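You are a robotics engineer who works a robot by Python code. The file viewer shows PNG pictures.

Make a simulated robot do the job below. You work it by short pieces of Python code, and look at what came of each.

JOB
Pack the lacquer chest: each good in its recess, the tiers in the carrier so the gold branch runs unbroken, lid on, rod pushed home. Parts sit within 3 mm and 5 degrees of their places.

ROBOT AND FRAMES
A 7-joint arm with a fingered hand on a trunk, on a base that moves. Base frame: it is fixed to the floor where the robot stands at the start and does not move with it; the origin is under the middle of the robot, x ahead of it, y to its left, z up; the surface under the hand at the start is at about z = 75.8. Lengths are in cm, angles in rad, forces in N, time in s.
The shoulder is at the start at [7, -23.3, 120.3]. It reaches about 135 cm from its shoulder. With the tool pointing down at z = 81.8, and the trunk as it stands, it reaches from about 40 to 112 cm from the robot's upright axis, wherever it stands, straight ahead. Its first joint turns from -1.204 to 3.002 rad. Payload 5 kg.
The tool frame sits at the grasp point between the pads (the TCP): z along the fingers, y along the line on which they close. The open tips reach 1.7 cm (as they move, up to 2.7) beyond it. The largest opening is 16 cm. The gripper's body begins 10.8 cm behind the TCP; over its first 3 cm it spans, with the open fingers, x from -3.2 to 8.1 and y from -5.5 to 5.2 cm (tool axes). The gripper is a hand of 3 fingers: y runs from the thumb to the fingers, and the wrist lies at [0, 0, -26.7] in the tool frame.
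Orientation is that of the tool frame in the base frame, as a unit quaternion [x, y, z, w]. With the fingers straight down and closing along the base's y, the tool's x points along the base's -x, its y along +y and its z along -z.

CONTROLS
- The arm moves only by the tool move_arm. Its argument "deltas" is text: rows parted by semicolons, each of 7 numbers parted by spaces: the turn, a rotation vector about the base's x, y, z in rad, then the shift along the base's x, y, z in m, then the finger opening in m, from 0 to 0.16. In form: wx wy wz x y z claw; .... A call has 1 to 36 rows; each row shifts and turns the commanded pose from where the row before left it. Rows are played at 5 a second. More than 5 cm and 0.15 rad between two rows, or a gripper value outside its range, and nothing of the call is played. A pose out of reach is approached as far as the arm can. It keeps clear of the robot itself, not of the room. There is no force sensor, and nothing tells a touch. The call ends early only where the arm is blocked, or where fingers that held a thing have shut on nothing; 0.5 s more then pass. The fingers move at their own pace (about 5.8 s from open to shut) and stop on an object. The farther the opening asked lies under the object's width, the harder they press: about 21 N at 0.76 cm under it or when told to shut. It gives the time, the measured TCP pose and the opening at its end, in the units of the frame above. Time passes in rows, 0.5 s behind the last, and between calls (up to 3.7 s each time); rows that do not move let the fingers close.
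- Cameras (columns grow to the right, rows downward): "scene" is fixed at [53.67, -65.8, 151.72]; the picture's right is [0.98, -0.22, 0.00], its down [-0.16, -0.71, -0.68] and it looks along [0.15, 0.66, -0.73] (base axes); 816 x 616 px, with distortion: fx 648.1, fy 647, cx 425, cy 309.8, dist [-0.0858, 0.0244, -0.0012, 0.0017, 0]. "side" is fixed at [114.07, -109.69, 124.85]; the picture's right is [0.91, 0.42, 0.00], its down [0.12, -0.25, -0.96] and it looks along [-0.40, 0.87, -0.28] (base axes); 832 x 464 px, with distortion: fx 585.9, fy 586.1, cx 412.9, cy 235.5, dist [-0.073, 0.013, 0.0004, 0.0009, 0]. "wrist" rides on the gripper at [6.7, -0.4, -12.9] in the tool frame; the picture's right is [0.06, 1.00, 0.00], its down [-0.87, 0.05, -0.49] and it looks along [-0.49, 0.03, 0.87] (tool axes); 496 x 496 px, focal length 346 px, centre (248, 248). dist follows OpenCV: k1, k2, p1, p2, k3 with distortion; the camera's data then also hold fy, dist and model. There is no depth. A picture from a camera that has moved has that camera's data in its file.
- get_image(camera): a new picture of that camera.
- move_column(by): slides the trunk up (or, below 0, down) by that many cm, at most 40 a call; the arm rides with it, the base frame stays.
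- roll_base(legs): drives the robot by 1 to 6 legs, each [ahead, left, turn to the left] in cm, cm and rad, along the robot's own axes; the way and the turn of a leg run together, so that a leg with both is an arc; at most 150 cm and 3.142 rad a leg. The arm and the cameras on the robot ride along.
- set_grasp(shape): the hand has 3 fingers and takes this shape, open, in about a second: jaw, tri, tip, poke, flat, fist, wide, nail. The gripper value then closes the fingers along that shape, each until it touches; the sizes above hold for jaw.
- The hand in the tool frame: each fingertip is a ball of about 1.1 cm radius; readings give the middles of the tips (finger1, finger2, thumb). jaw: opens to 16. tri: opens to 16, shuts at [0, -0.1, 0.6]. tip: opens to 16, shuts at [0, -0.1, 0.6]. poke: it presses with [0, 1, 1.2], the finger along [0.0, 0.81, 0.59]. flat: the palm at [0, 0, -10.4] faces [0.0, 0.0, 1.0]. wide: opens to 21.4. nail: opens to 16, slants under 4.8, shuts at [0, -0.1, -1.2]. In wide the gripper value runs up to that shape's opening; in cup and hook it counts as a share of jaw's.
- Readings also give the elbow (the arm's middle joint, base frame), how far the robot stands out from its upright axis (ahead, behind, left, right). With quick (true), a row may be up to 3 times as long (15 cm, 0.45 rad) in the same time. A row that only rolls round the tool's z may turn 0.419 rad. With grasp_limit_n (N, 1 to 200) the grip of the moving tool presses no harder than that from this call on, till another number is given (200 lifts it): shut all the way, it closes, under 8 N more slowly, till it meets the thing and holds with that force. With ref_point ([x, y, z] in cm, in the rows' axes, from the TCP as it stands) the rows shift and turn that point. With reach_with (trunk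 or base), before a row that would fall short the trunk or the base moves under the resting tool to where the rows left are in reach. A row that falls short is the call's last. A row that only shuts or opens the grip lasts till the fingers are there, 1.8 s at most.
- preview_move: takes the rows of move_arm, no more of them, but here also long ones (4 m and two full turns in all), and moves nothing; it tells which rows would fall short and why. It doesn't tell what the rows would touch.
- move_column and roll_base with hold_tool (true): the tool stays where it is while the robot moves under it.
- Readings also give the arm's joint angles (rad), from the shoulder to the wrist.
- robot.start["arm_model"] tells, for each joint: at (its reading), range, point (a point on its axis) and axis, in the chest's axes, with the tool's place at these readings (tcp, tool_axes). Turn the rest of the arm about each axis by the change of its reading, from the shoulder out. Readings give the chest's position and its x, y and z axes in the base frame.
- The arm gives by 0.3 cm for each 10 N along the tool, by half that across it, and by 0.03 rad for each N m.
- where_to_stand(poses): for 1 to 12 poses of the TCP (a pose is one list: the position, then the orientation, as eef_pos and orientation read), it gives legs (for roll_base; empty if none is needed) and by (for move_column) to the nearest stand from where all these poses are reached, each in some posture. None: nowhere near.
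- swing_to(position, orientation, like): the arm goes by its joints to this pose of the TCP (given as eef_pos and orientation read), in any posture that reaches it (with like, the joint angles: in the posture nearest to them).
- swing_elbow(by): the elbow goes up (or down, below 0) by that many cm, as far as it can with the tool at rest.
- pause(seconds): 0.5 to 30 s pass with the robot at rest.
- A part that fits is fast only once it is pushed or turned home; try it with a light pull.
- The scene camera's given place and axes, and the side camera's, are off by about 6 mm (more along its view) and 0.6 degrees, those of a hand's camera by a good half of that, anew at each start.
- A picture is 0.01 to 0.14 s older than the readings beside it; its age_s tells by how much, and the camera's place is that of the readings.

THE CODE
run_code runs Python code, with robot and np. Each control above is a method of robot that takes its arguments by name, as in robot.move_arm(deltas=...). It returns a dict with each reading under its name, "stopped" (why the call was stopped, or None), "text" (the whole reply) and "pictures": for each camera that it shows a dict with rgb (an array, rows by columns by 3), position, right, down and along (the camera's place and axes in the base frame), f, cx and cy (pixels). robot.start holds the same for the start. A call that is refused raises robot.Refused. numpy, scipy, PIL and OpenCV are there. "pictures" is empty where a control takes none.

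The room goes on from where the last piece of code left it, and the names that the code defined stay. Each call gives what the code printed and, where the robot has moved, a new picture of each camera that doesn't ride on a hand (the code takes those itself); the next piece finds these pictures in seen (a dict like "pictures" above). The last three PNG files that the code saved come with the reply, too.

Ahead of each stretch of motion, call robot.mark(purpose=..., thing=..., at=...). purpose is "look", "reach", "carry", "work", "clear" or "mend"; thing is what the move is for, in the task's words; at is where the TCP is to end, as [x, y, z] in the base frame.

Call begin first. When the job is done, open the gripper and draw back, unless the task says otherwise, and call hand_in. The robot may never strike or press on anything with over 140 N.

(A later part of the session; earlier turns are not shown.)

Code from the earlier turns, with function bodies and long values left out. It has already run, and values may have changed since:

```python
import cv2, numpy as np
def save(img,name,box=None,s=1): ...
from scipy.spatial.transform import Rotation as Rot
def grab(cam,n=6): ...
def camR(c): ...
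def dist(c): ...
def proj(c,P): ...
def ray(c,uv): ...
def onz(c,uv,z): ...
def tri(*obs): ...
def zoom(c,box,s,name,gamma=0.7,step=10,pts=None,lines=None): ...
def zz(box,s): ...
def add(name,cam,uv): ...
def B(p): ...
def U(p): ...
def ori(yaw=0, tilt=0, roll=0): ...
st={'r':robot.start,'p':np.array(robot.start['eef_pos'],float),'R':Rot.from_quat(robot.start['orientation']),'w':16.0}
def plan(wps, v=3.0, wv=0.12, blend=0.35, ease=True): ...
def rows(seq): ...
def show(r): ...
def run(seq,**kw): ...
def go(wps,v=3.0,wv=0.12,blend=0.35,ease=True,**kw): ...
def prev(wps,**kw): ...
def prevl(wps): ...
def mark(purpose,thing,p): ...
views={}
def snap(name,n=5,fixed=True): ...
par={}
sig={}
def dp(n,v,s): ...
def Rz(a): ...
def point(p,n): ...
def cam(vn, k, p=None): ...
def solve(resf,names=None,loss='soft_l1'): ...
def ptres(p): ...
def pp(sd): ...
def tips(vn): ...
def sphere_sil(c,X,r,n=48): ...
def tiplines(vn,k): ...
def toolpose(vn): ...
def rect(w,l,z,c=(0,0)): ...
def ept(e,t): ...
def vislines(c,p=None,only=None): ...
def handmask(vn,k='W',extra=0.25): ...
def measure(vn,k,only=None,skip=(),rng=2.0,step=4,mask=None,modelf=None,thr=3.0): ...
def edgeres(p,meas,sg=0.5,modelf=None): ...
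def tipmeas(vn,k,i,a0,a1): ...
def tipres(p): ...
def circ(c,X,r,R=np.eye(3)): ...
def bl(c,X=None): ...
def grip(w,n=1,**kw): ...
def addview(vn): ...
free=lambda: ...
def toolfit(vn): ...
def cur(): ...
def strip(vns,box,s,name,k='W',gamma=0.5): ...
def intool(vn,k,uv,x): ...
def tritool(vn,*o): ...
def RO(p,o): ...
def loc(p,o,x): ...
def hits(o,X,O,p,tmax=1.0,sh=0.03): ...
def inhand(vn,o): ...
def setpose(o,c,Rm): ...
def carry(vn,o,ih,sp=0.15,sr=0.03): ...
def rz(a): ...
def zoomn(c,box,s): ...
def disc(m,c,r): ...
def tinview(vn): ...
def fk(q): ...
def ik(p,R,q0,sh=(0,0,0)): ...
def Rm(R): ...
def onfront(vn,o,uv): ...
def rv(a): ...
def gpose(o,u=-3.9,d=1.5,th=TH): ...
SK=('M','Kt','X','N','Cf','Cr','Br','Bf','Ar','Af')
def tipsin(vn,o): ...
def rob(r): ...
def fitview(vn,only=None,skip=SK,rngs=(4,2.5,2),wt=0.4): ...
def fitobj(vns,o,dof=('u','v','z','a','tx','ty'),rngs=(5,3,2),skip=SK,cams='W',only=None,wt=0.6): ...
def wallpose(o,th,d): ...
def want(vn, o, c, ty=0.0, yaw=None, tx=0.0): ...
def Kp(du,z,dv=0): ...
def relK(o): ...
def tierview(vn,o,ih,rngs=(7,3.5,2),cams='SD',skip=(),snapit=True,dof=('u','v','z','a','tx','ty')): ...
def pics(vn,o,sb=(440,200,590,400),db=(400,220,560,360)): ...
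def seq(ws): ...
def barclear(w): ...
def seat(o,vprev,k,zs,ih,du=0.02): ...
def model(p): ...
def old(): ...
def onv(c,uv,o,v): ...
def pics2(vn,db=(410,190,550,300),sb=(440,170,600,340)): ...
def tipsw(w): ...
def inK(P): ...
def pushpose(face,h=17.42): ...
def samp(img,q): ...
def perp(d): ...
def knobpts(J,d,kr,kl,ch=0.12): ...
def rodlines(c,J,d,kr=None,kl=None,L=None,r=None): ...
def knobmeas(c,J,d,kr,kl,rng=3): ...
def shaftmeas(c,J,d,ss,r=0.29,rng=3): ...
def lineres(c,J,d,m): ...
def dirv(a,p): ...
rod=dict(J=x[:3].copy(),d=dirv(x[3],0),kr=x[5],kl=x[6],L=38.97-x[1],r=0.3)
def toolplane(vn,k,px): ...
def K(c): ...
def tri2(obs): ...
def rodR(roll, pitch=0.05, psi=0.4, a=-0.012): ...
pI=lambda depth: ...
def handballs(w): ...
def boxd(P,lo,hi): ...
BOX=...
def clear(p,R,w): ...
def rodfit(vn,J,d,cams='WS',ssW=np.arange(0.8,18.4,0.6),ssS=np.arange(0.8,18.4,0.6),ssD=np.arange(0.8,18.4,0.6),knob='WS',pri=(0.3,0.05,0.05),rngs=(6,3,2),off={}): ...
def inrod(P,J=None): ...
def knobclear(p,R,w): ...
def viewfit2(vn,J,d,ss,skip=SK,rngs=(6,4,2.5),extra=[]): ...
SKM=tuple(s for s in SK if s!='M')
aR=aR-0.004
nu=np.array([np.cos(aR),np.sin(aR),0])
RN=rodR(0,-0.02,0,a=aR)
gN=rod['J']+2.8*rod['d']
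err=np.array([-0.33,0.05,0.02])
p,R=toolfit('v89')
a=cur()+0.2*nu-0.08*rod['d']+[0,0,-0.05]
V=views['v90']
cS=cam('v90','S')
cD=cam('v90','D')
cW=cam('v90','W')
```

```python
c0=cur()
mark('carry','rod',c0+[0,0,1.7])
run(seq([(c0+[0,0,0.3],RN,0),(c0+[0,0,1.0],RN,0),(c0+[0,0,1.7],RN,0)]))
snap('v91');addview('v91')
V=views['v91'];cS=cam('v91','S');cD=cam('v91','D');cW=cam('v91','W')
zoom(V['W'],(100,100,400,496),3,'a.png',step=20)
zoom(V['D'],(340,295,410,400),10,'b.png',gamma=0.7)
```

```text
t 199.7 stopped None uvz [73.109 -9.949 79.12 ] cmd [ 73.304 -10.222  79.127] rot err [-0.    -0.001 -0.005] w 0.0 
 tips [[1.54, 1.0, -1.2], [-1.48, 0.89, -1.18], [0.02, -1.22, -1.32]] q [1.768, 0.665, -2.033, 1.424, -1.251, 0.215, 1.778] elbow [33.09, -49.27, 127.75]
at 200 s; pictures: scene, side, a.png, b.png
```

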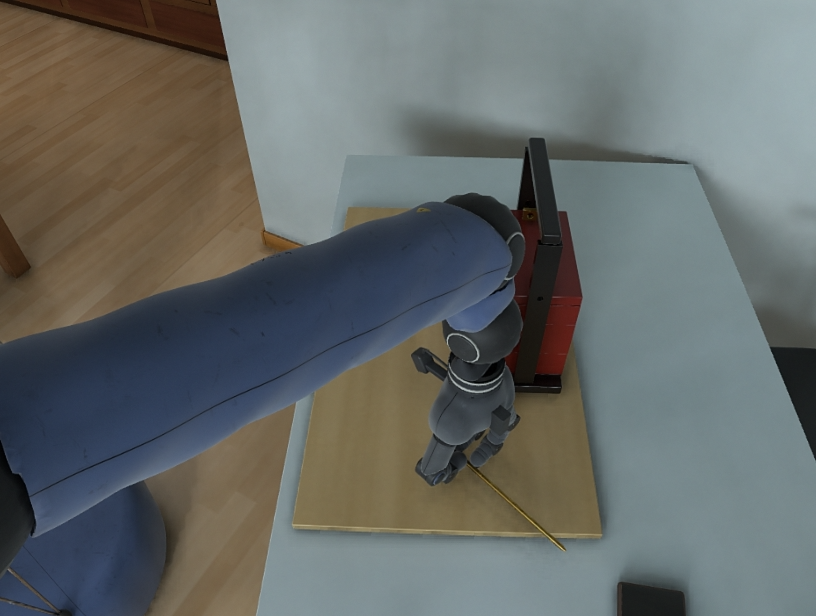

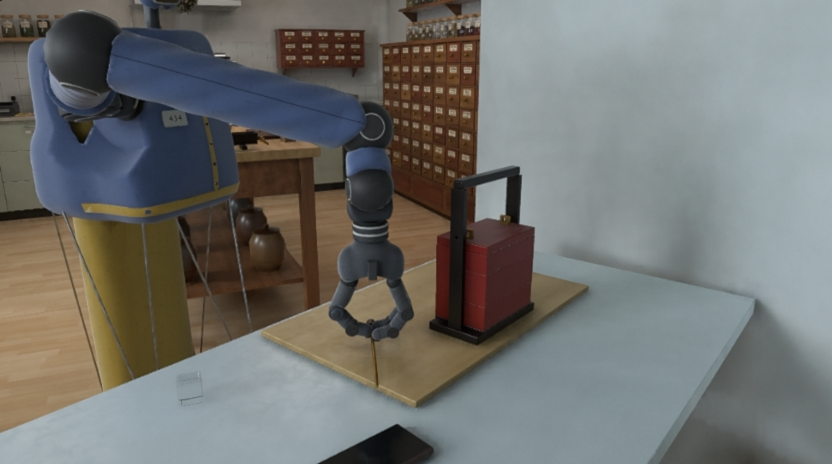

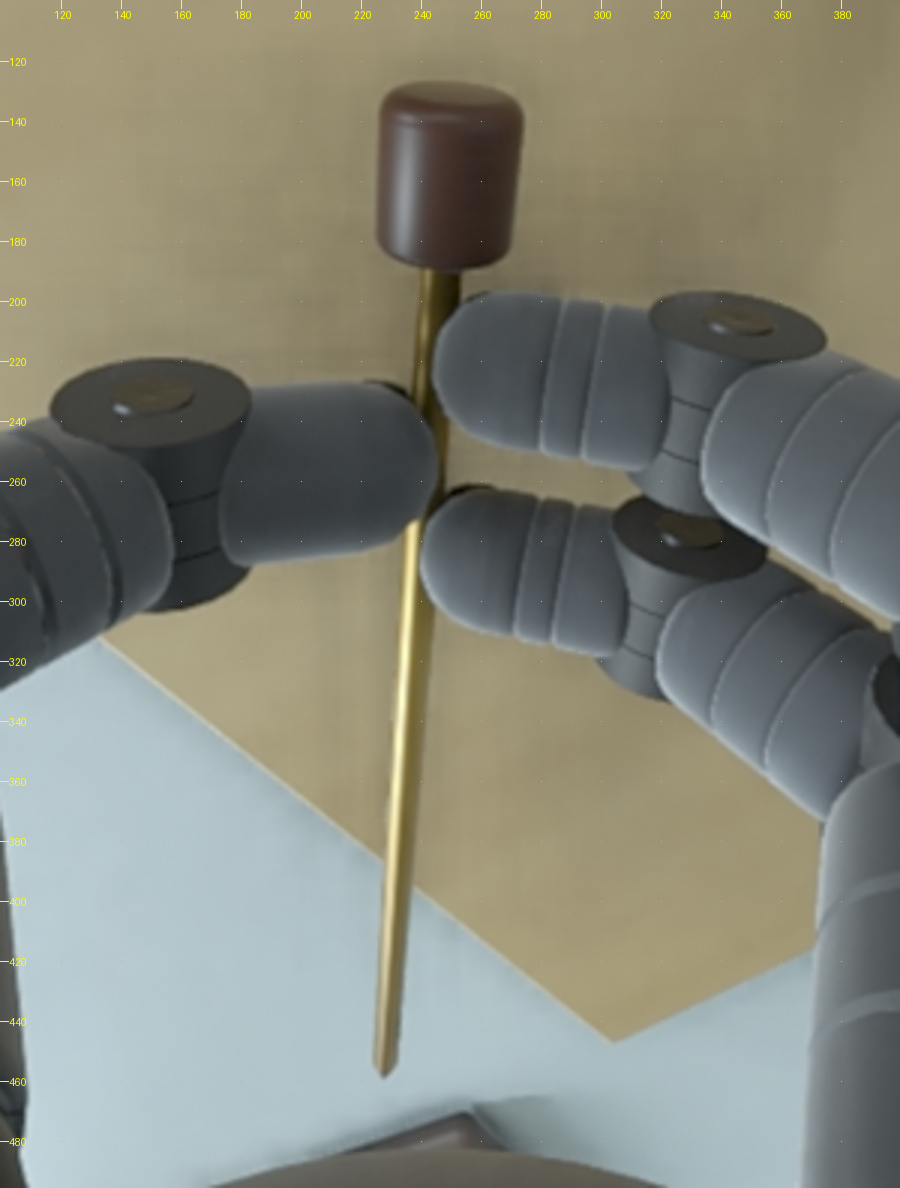

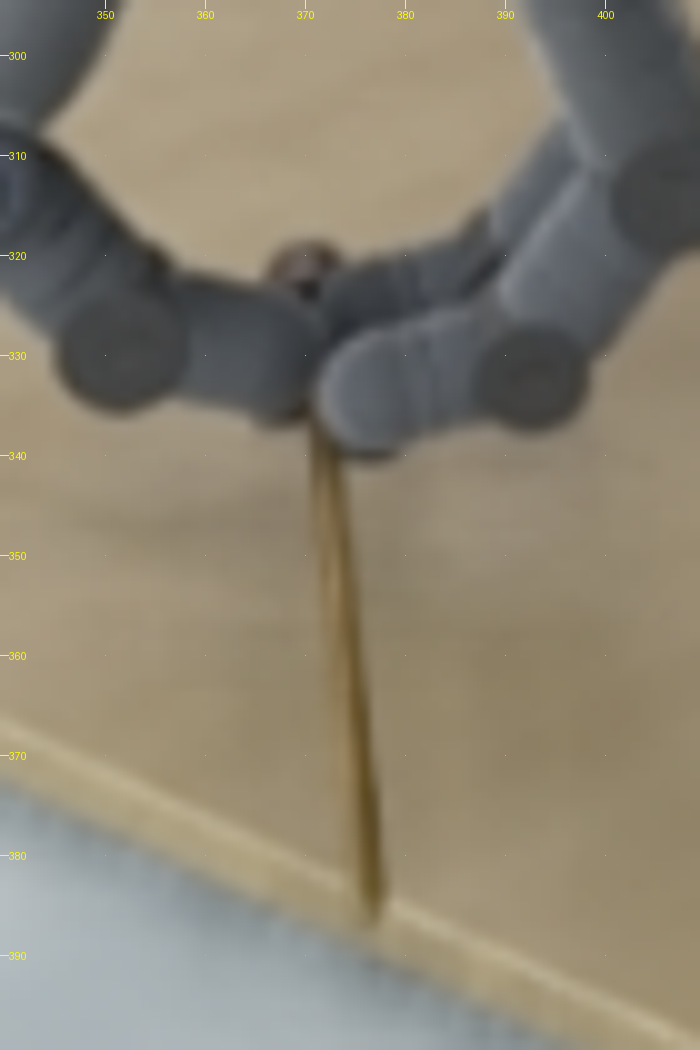

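```python
RI=rodR(0,0.0,0)
pre0=Kp(0,18.75-0.25,-9.75-16.7-2.5)
mark('carry','rod',pre0)
go([(np.array([76.6,-14,81.0]),rodR(0,0,0,a=-1.25),0)],v=1.5,wv=0.12)
snap('v92');addview('v92')
V=views['v92']
A_=np.hstack([views[v]['W']['rgb'][110:480,200:290] for v in('v91','v92')])
zoom(A_,(0,0,180,370),3.2,'a.png',step=20)
```

```text
t 203.2 stopped None uvz [ 76.487 -14.003  81.09 ] cmd [ 76.6 -14.   81. ] rot err [-0.002 -0.001 -0.003] w 0.0 
 tips [[1.54, 1.0, -1.2], [-1.61, 0.89, -1.09], [0.02, -1.22, -1.32]] q [1.873, 0.635, -2.22, 1.363, -1.159, 0.323, 0.648] elbow [33.01, -48.12, 132.06]
at 203 s; pictures: scene, side, a.png
```

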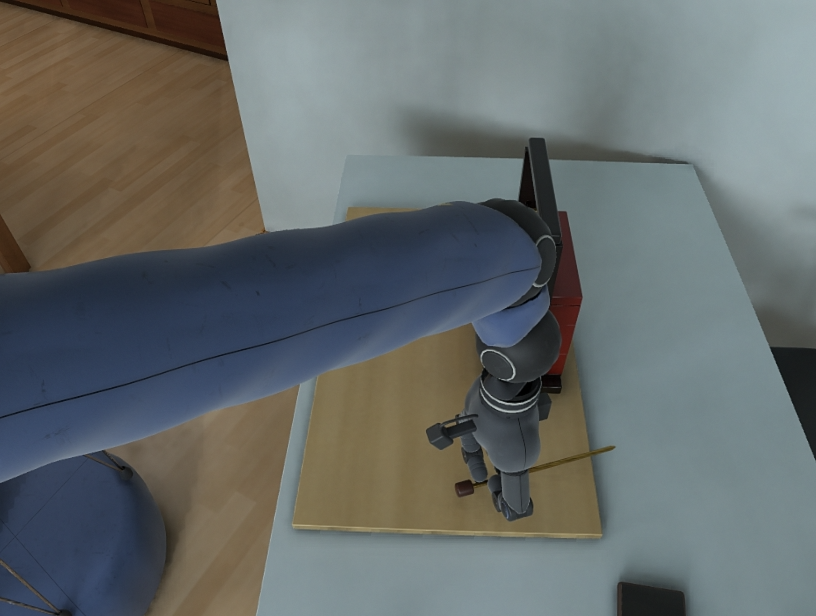

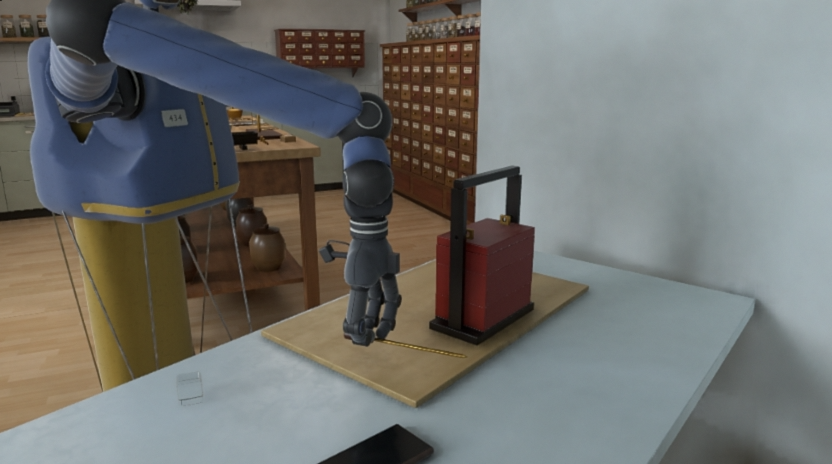

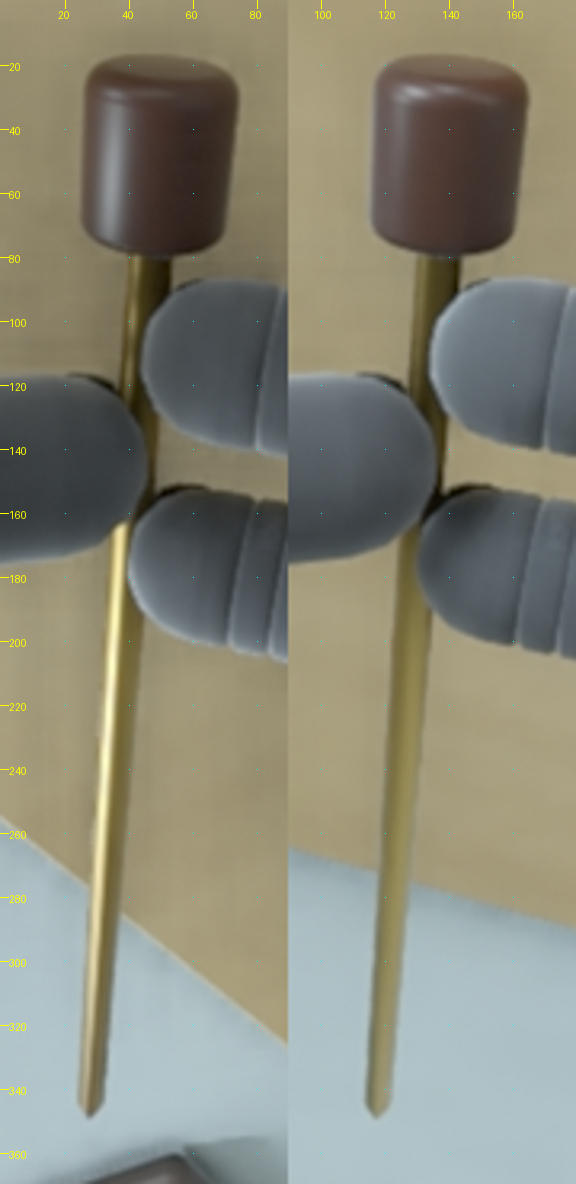

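```python
cS=cam('v92','S');cD=cam('v92','D');cW=cam('v92','W');p,R=toolfit('v92')
print(tri((cS,(615,447.5)),(cD,(467,356))),tri((cS,(615,447.5)),(cD,(467,356)),(cW,(227.3,459))))
J,d=rodfit('v92',p+R@[2.7,0,-0.3],R@dirv(np.pi/2,0.015),cams='WSD',knob='WS',ssW=np.arange(6,18,0.6),ssS=np.arange(9,18,0.6),ssD=np.arange(7,18,0.6))
ihR=((J-p)@R,d@R);print(ihR,proj(cW,J+19.34*d))
zoom(V['D'],(360,320,480,370),10,'b.png',lines=rodlines(cD,J,d));zoom(V['S'],(445,435,625,505),7,'c.png',lines=rodlines(cS,J,d))
# holes
S0,D0=cam('v74','S'),cam('v74','D')
zoom(np.hstack([views['v74']['S']['rgb'][285:312,526:553],views['v74']['D']['rgb'][224:251,443:470],views['v74']['S']['rgb'][197:224,516:543],views['v74']['D']['rgb'][206:233,492:519]]),(0,0,108,27),14,'a.png',gamma=0.5,step=0)
```

```text
(array([92.216, -9.137, 81.095]), [array([ 0.4, -0.8]), array([-0.6,  0.4])]) (array([92.232, -9.136, 81.168]), [array([ 0.7, -1.1]), array([-0.5,  0. ]), array([-0.6, -1.7])])
v92 rod J [ 73.948 -15.027  81.532] yaw -1.2444 pitch -0.0276 med 0.20 {'W': 49, 'S': 49} {'W': 20, 'S': 15, 'D': 19}
(array([ 2.808, -0.115, -0.478]), array([-1.   , -0.003,  0.029])) [[227.486 455.825]]
at 203 s; pictures: b.png, c.png, a.png
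```

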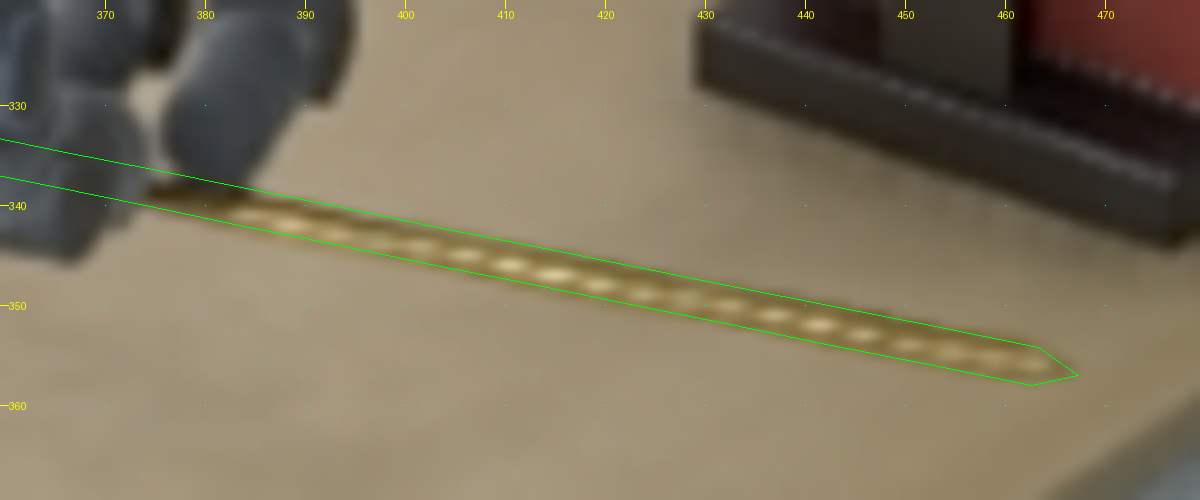

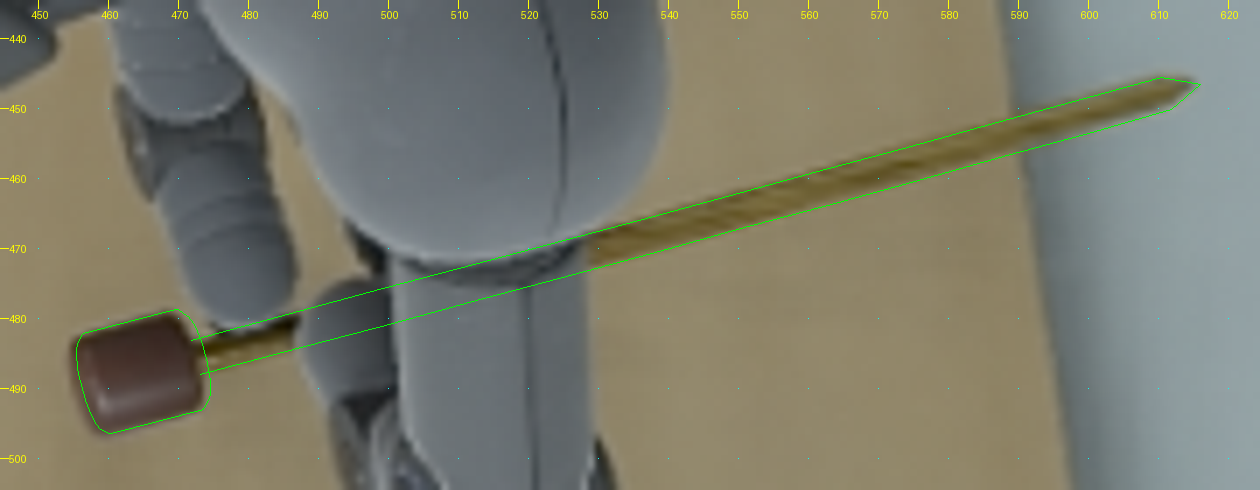

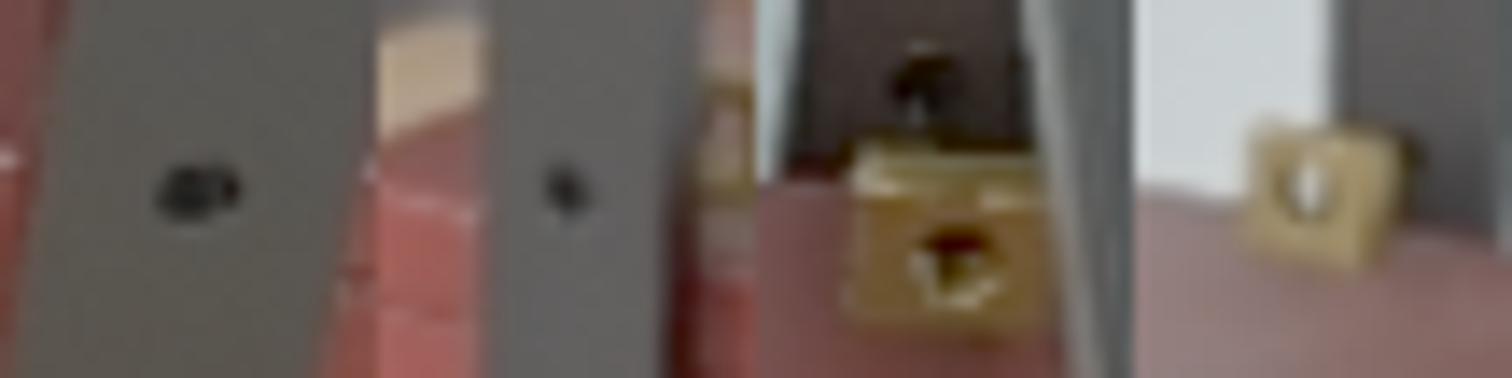

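```python
Ht,e_=tri((S0,(539.3,298.1)),(D0,(456.0,237.2)));print('near hole',inK(Ht),e_)
E2,e_=tri((S0,(529.9,215.7)),(D0,(503.6,219.0)));print('eye2',inK(E2),e_)
ihR=(np.array([2.81,-0.115,-0.43]),np.array([-1,-0.003,0.023]))
ev=RO(par,'K')[:,1];eu=RO(par,'K')[:,0]
H0=Kp(0.0,18.76,-9.75)
def rodpose(ih,depth,du=0,dz=0,pitch=0,yaw=0,roll=0):
    # tool pose that puts the rod's tip 'depth' past the near post's outer face, on the holes' line
    dt=dirv(par['Ka']+yaw,pitch);R0_=rodR(roll,0,0,a=par['Ka']);d0=Rm(R0_)@ih[1];d0/=np.linalg.norm(d0)
    ax=np.cross(d0,dt);Rn=rv(ax/np.linalg.norm(ax)*np.arcsin(np.linalg.norm(ax)))*R0_
    tip=H0+ev*depth+eu*du+[0,0,dz]
    return tip-19.34*dt-Rm(Rn)@ih[0],Rn
p1,R1=rodpose(ihR,-1.5);err=np.array([-0.1,0.05,0])
wps=[(np.array([80.3,-16.6,91]),rodR(0,0.015,0,a=-0.35),0),(p1-err,R1,0)]
print([round(min(float(boxd(inK([U(q)+Rm(Q)@[-16.6,0,0]]),*v)[0]) for v in BOX.values()),1) for q,Q,w in plan(wps,v=1.5,wv=0.12)])
mark('carry','rod',p1)
go(wps,v=1.5,wv=0.12)
tierview('v93','L',None,cams='')
V=views['v93'];cS=cam('v93','S');cD=cam('v93','D');cW=cam('v93','W');p,R=toolfit('v93');J,d=p+R@ihR[0],R@ihR[1]
zoom(V['W'],(0,0,496,496),2.4,'a.png',step=20,lines=vislines(cW,only='ABCKPL'))
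zoom(V['D'],(340,205,490,295),8,'b.png',gamma=0.7,lines=rodlines(cD,J,d))
zoom(V['S'],(500,270,620,470),5,'c.png',gamma=0.7,lines=rodlines(cS,J,d))
```

```text
near hole [-0.002 -9.738 18.779] [array([ 0.1, -0.1]), array([-0.1,  0.1])]
eye2 [ 0.091  5.864 18.881] [array([ 0.3, -0.4]), array([-0.3,  0.3])]
[11.3, 10.6, 9.8, 9.2, 7.9, 6.7, 5.7, 5.0, 4.1, 2.8, 1.9, 1.6, 1.5]
t 206.3 stopped None uvz [ 81.381 -15.446  95.45 ] cmd [ 81.442 -15.546  95.489] rot err [ 0.003  0.001 -0.004] w 0.0 
 tips [[1.54, 1.0, -1.2], [-1.61, 0.89, -1.09], [0.02, -1.22, -1.32]] q [2.04, 0.564, -2.321, 1.208, -1.232, 0.548, -0.719] elbow [32.14, -44.76, 140.51]
v93 med px 0.29 tool [ 81.134 -15.536  95.607] err [-0.308  0.01   0.119] [ 0.005  0.002 -0.003] corr [-0.031  0.037 -0.005  0.001 -0.002  0.001]
L in carrier frame [ 0.101 -0.036 16.029] yaw -0.0054 tx -0.0166 ty 0.0181
at 206 s; pictures: scene, side, a.png, b.png, c.png
```

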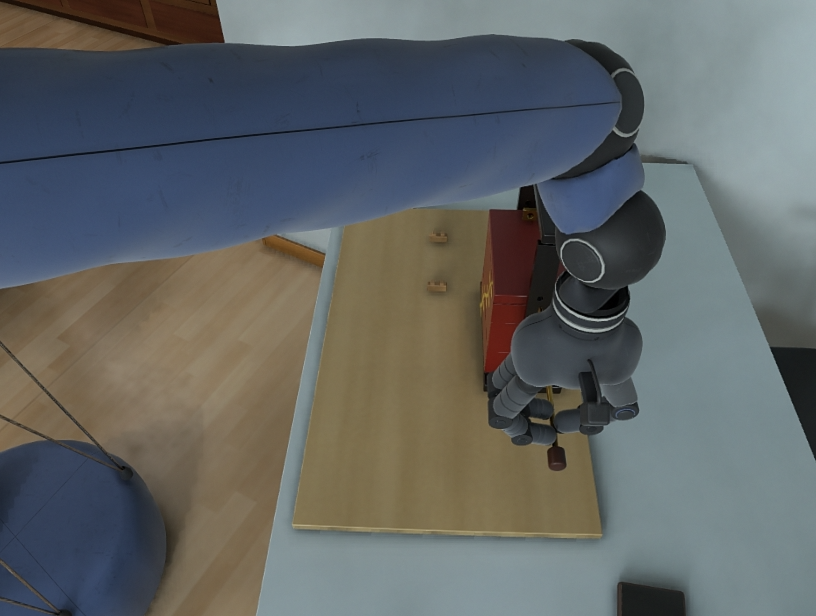

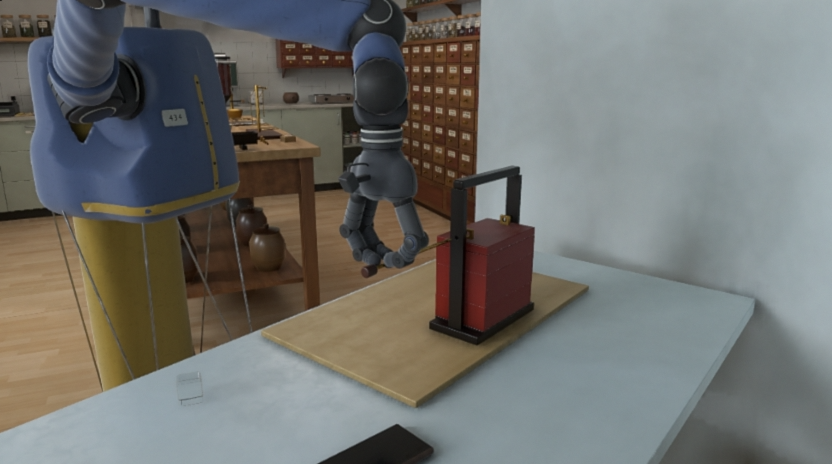

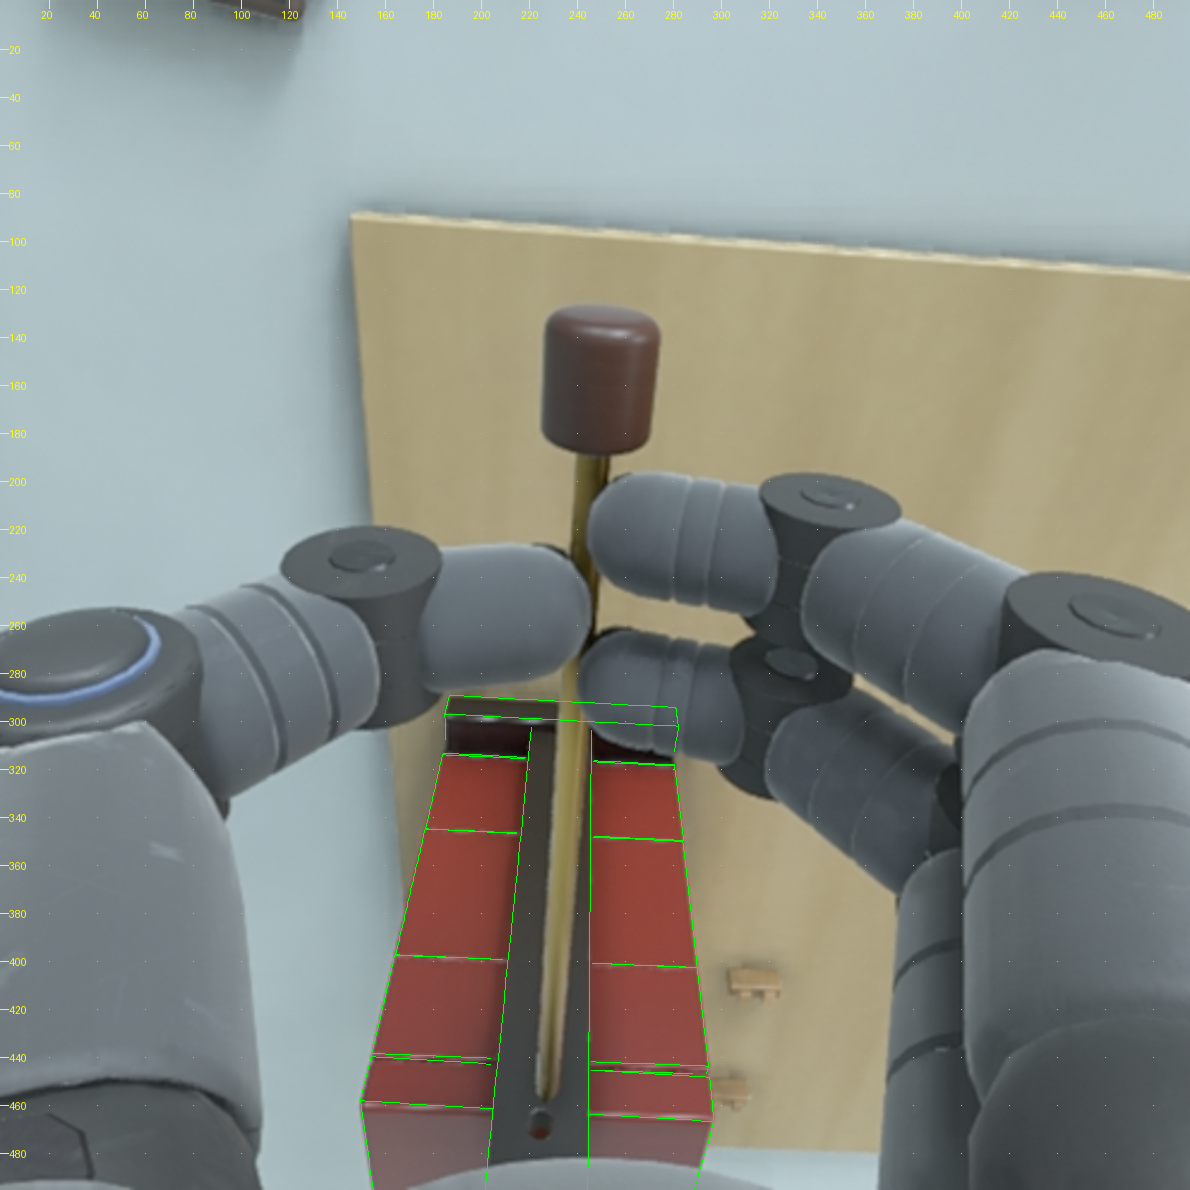

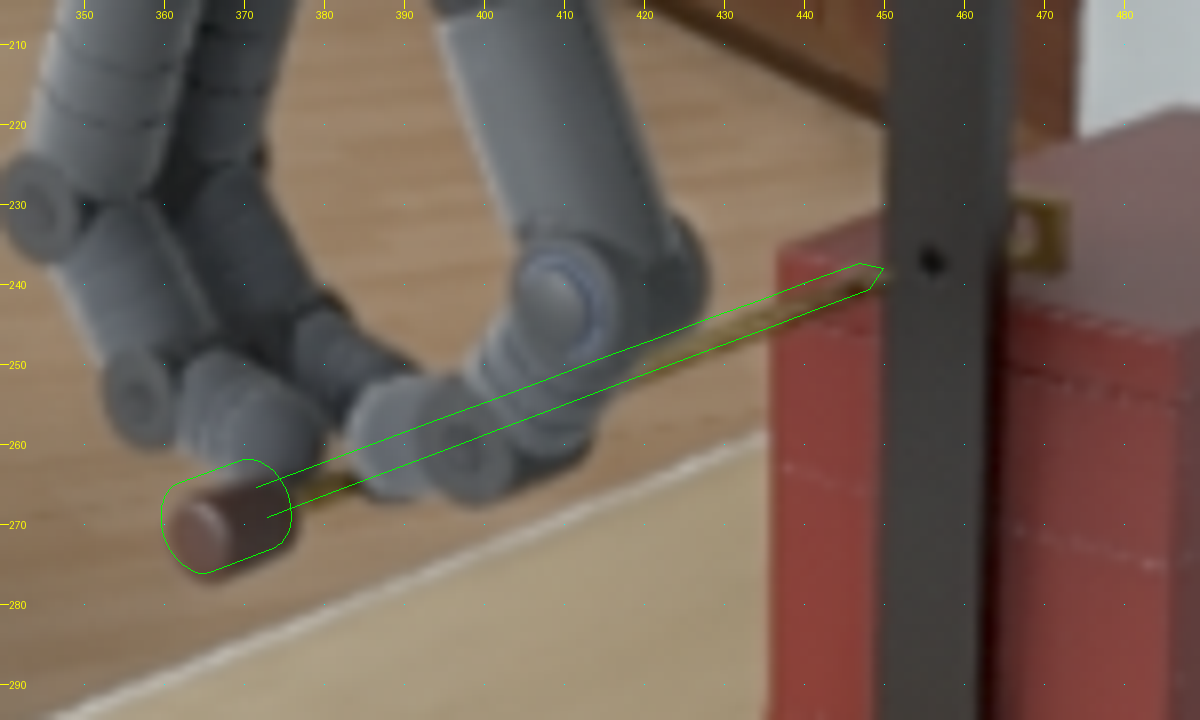

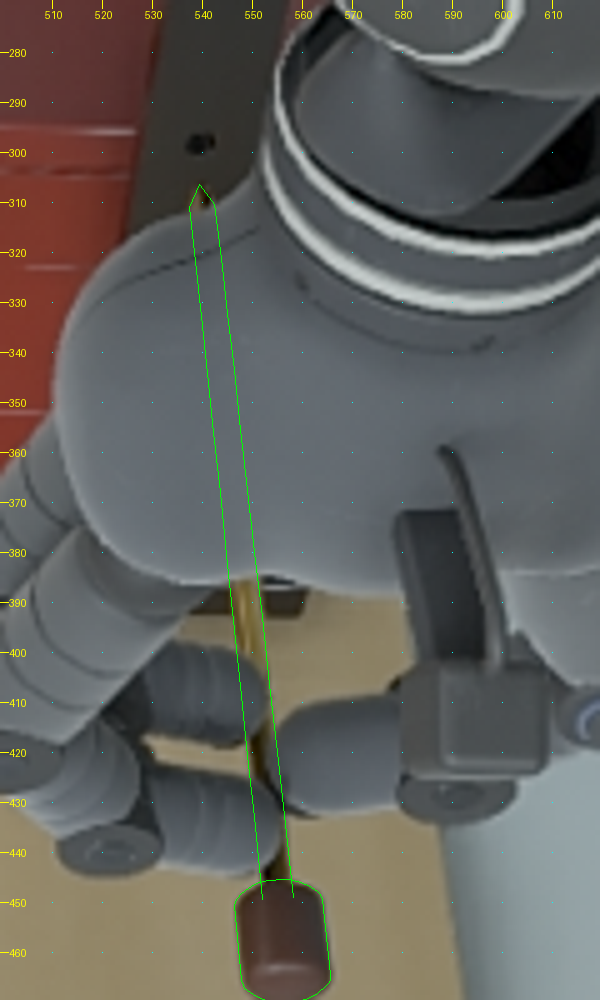

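```python
par['Ltx']=0.0;par['Lty']=0.0;par['La']=par['Ka']+0.002;par['Lu'],par['Lv']=Kp(0.08,0,-0.01)[:2];par['Lz']=16.03
def rodK(J,d):
    Jk=inK(J);dk=d@RO(par,'K');at=lambda v:np.round((Jk+dk*(v-Jk[1])/dk[1])[[0,2]],3)
    print('depth %.2f'%(Jk[1]+19.34*dk[1]+9.75),'knob face',Jk,'| at post',at(-9.75),'eye1',at(-6.3),'eye2',at(6.0),'far',at(8.82))
J,d=rodfit('v93',J,d,cams='WD',knob='WSD',ssW=np.arange(6,18,0.6),ssD=np.r_[1.7,2.1,np.arange(13,17.8,0.4)],rngs=(4,3,2))
rodK(J,d)
ring=lambda c_,P,r:proj(c_,[P+r*(np.cos(t)*eu+np.sin(t)*np.array([0,0,1])) for t in np.linspace(0,2*np.pi,30)])
zoom(V['W'],(195,425,260,485),16,'a.png',gamma=0.6,lines=rodlines(cW,J,d)+[ring(cW,H0,0.38)])
zoom(V['D'],(415,222,475,262),18,'b.png',gamma=0.6,lines=rodlines(cD,J,d)+[ring(cD,H0,0.38)])
zoom(V['S'],(522,288,558,318),22,'c.png',gamma=0.5,lines=rodlines(cS,J,d)+[ring(cS,H0,0.38)])
```

```text
v93 rod J [ 81.228 -18.276  95.752] yaw 0.0062 pitch -0.0067 med 0.37 {'W': 50, 'S': 47, 'D': 41} {'W': 20, 'D': 15}
depth -1.46 knob face [ -0.203 -30.552  18.658] | at post [-0.331 18.519] eye1 [-0.352 18.496] eye2 [-0.428 18.414] far [-0.446 18.395]
at 206 s; pictures: a.png, b.png, c.png
```

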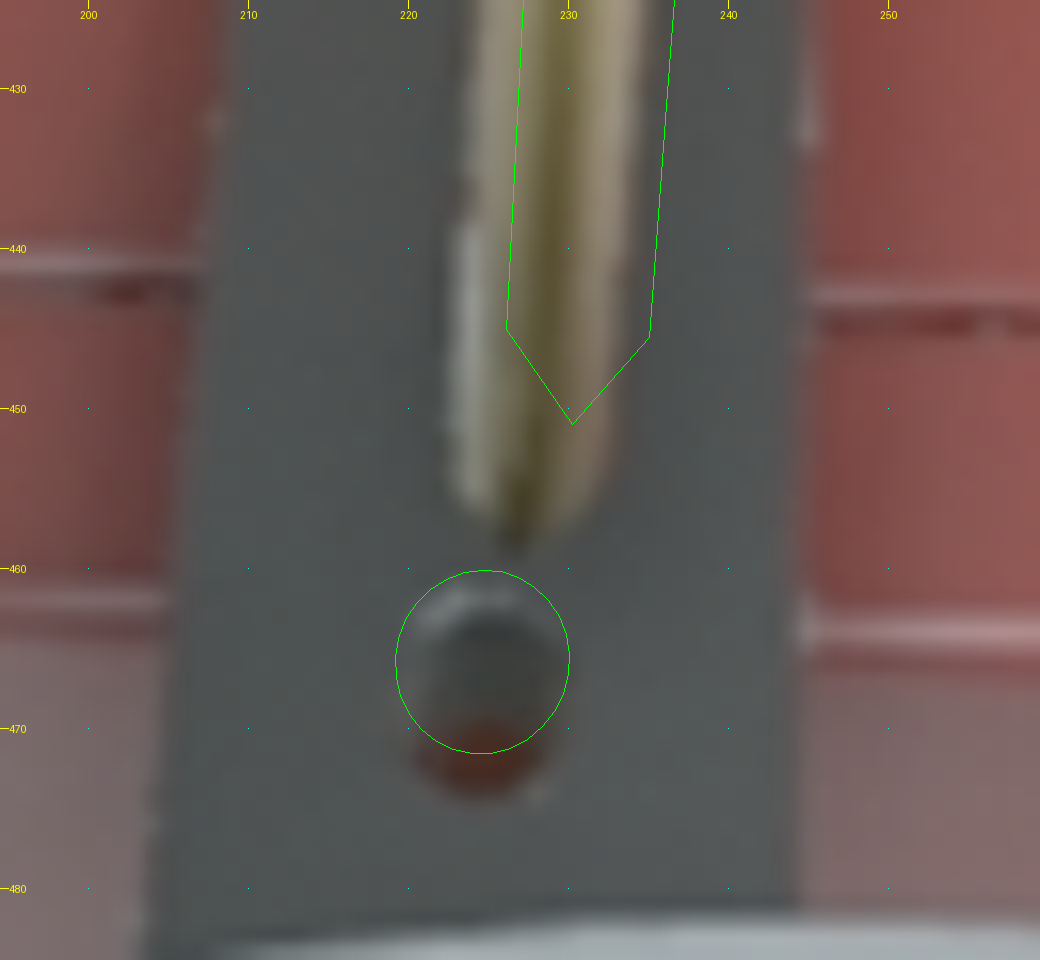

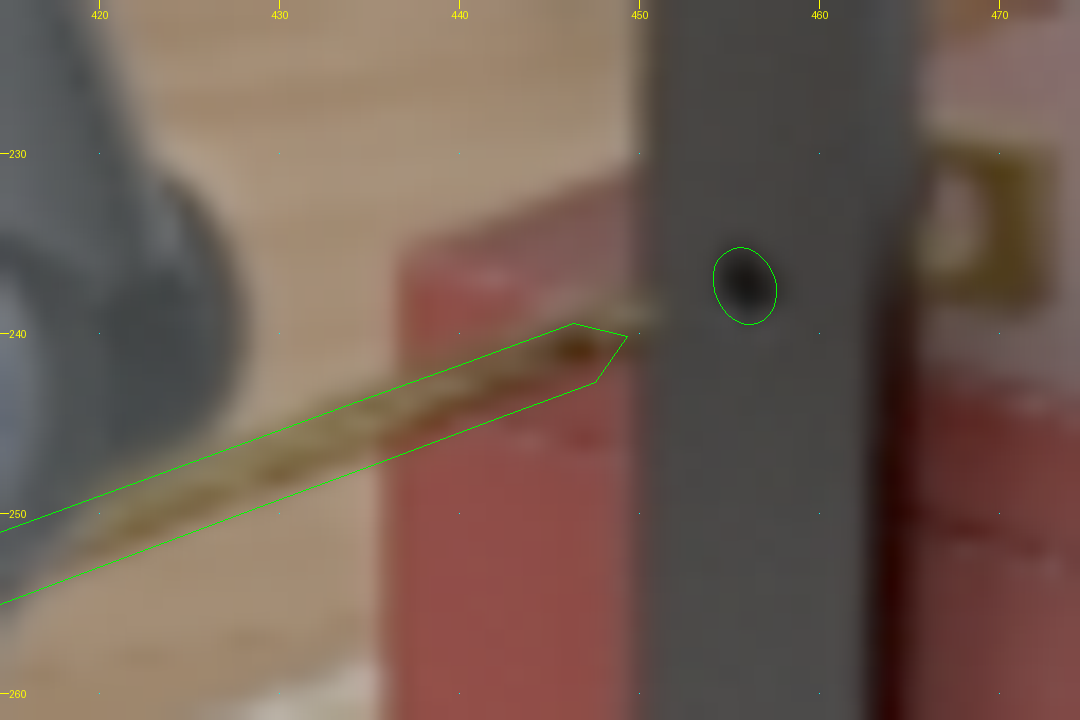

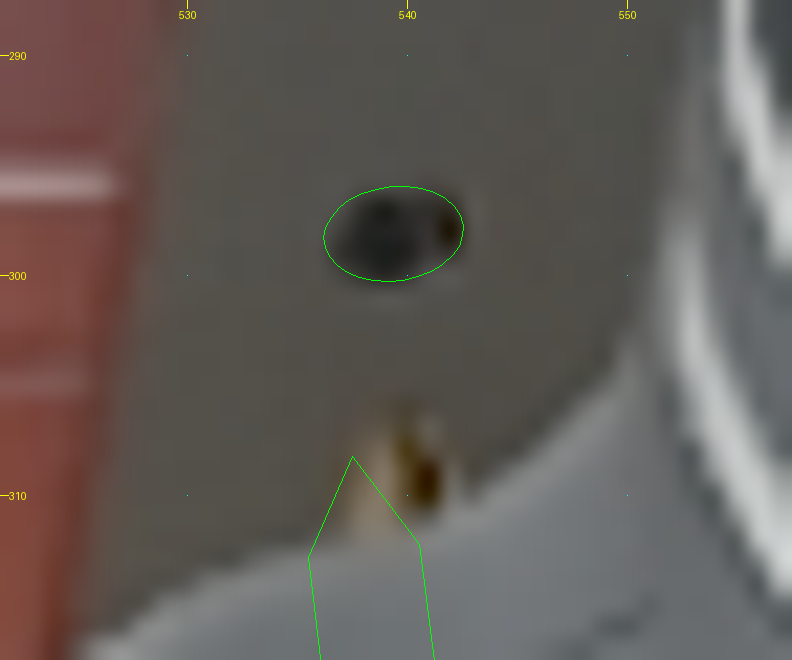

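```python
Hh,e1=tri((cS,(539.4,298.2)),(cD,(455.9,237.3)),(cW,(224.8,467.8)))
Tt,e2=tri((cS,(539.7,305.8)),(cD,(451.3,238.7)),(cW,(226.8,459.3)))
print(inK(Hh),e1,inK(Tt),e2,inK(Tt)-inK(Hh))
print(inK(tri((cS,(539.7,305.8)),(cD,(451.3,238.7)))[0]),inK(tri((cW,(226.8,457.4)),(cD,(451.3,238.7)))[0]))
kc,e3=tri((cS,(556.2,457.8)),(cD,(368.5,270.3)));print(inK(kc),e3)
p,R=toolfit('v93');print((Tt-p)@R,(J-p)@R)
```

```text
[-0.005 -9.758 18.817] [array([ 0. , -0.3]), array([-0.1, -0.2]), array([-0.1, -1.2])] [ -0.088 -11.016  18.855] [array([-0. , -0.6]), array([-0.1, -0.3]), array([-0.3, -1.9])] [-0.083 -1.258  0.038]
[ -0.069 -11.029  18.793] [ -0.114 -10.934  18.791]
[ -0.16  -31.486  18.647] [array([-0.1,  0.1]), array([ 0.1, -0. ])]
[-16.8    -0.238   0.125] [ 2.734 -0.128 -0.221]
at 206 s; pictures: none, as the robot has not moved
```

```python
rod['L']=19.5
c0=cur();R1=rv([-0.006,0,0.003])*st['R']
a=c0+0.13*eu+[0,0,0.09]
b=a+3.6*ev
mark('work','rod',b)
run(seq([(a+s_*ev,R1,0) for s_ in(0.3,0.8,1.2,1.55,1.9,2.4,3.0,3.6)]))
def rodview(vn,wb=(120,100,380,496),db=(350,205,530,295),sb=(490,190,620,470)):
    global V,cS,cD,cW
    snap(vn);addview(vn);fitview(vn,skip=SK)
    V=views[vn];cS=cam(vn,'S');cD=cam(vn,'D');cW=cam(vn,'W')
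    ax=lambda c_:[proj(c_,[Kp(0.02,18.79,v_) for v_ in np.linspace(a_,a_+1,3)]) for a_ in np.arange(-33,9,2)]
    zoom(V['W'],wb,3,'a.png',step=20,lines=ax(cW)[4:14]+[ring(cW,Kp(0,18.79,-9.75),0.38)])
    zoom(V['D'],db,8,'b.png',gamma=0.7,lines=ax(cD))
    zoom(V['S'],sb,4.3,'c.png',gamma=0.7,lines=ax(cS))
rodview('v94')
```

```text
t 208.3 stopped None uvz [ 81.295 -11.765  95.65 ] cmd [ 81.615 -11.948  95.579] rot err [-0.001  0.001  0.   ] w 0.0 
 tips [[1.54, 1.0, -1.2], [-1.61, 0.89, -1.09], [0.02, -1.22, -1.32]] q [2.026, 0.517, -2.3, 1.192, -1.243, 0.548, -0.696] elbow [33.69, -42.72, 140.29]
v94 n 315 med px 0.41 tool [ 81.3   -11.884  95.707] err [-0.315  0.063  0.128] [0.002 0.003 0.003] corr [-0.019  0.062 -0.011  0.002 -0.001  0.   ]
at 208 s; pictures: scene, side, a.png, b.png, c.png
```

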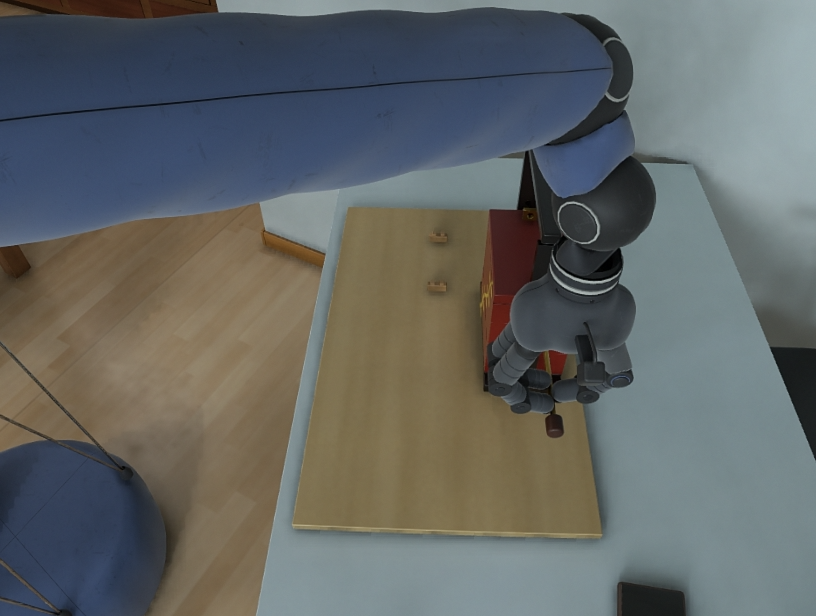

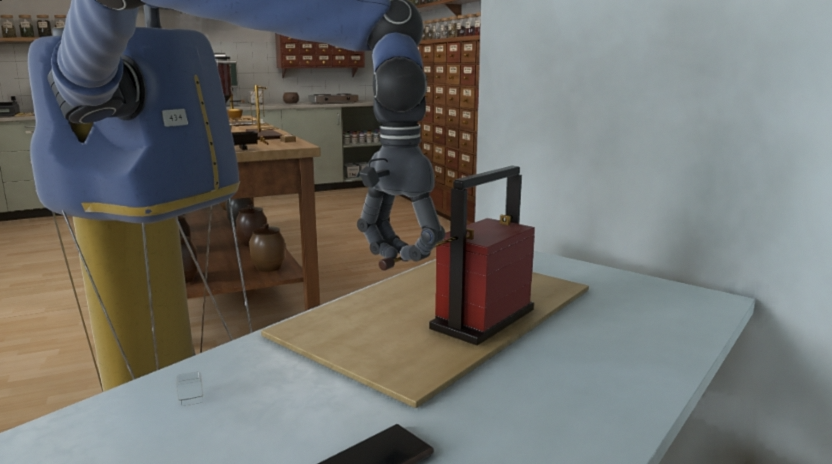

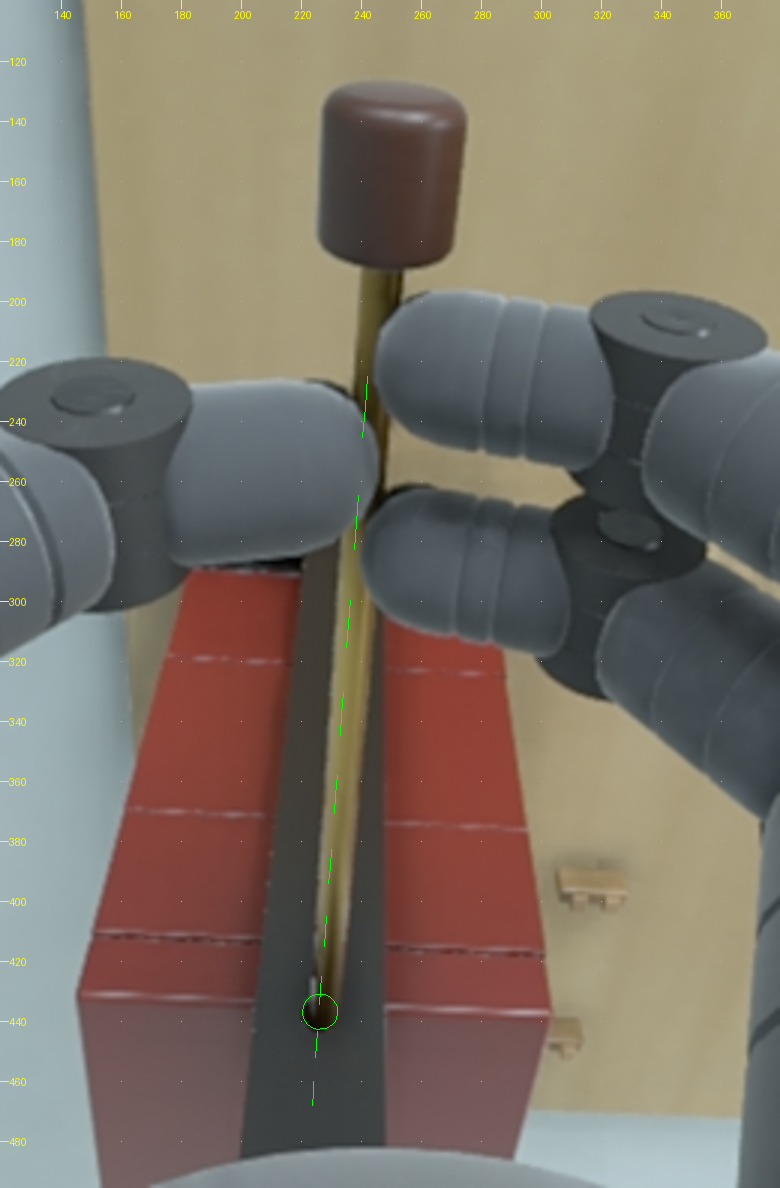

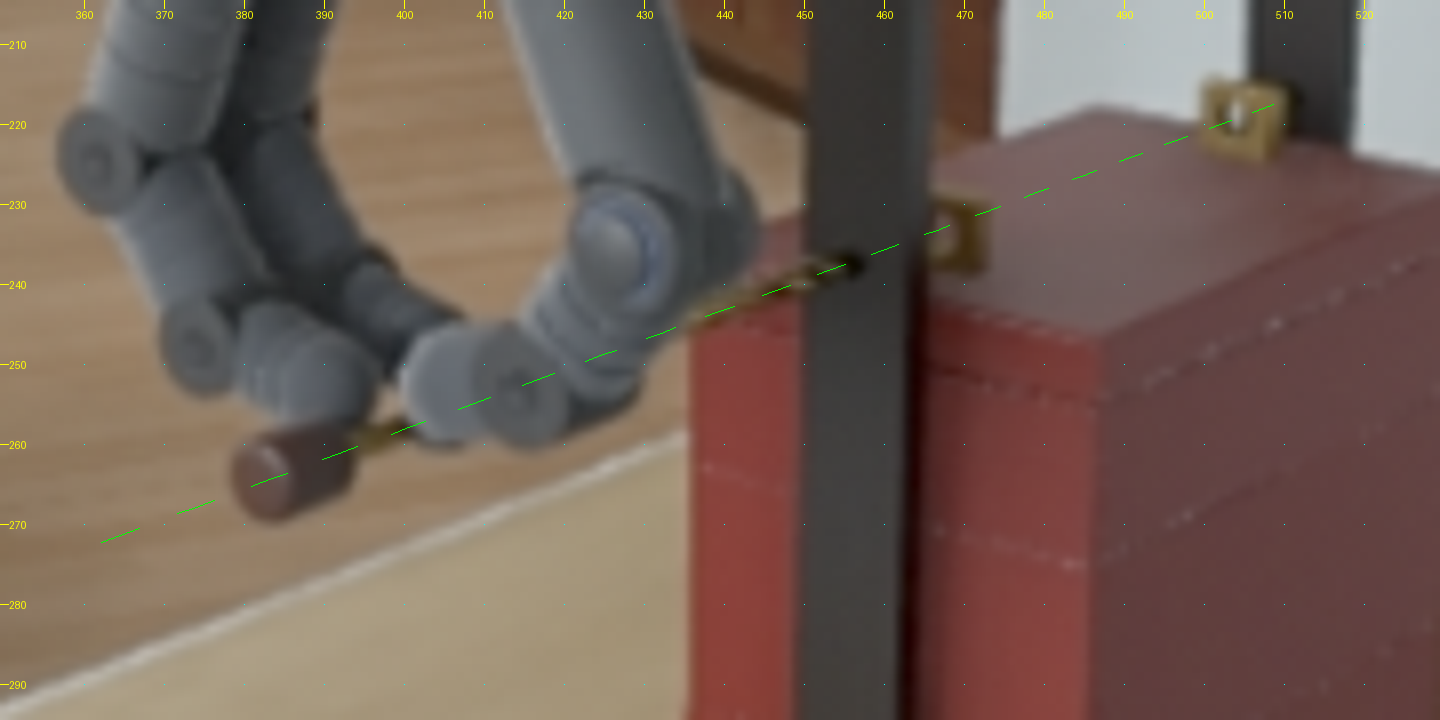

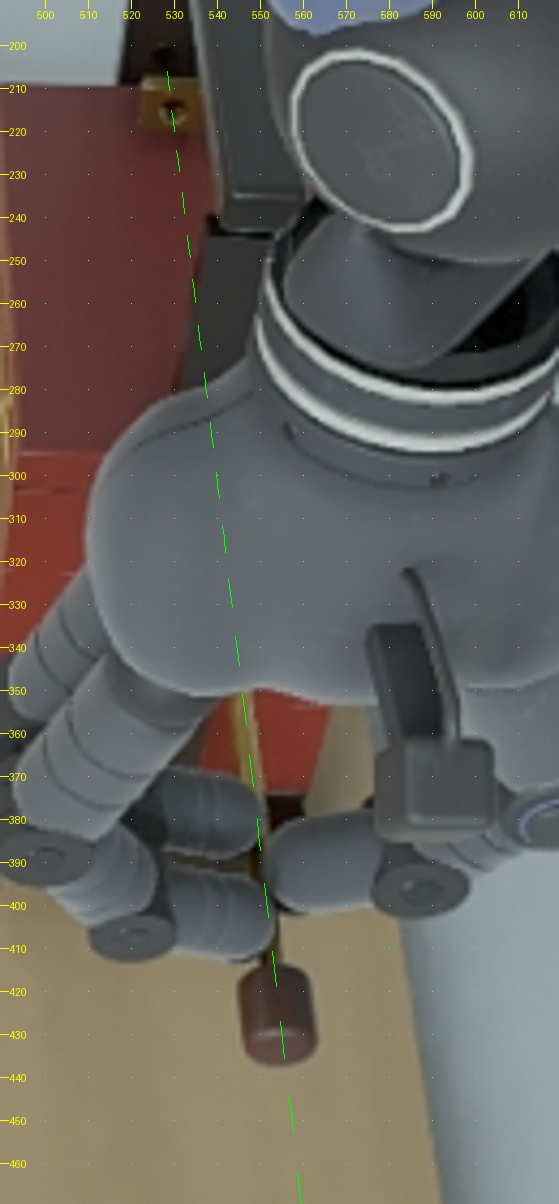

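```python
zoom(views['v92']['D'],(315,215,425,350),8,'a.png',gamma=0.6)
p,R=toolfit('v92');c_=cam('v92','D')
grid=[proj(c_,[p+R@[x_,0,z_] for x_ in(-6,3)]) for z_ in(-10,-11,-12,-13)]+[proj(c_,[p+R@[x_,0,z_] for z_ in(-10,-13)]) for x_ in(-3,-4,-5)]
zoom(views['v92']['D'],(360,240,410,300),18,'b.png',gamma=0.6,lines=grid)
print(inK(tri((cam('v74','S'),(550.5,235.3)),(cam('v74','D'),(457,180.5)))[0]))
zoom(views['v74']['D'],(440,170,480,200),20,'c.png',gamma=0.6,lines=[proj(cD,[Kp(u_,z_,-9.75) for u_,z_ in[(-1.03,27.49),(1.03,27.49),(1.03,28.87),(-1.03,28.87),(-1.03,27.49)]])])
```

```text
[-0.078 -9.676 28.768]
at 208 s; pictures: a.png, b.png, c.png
```

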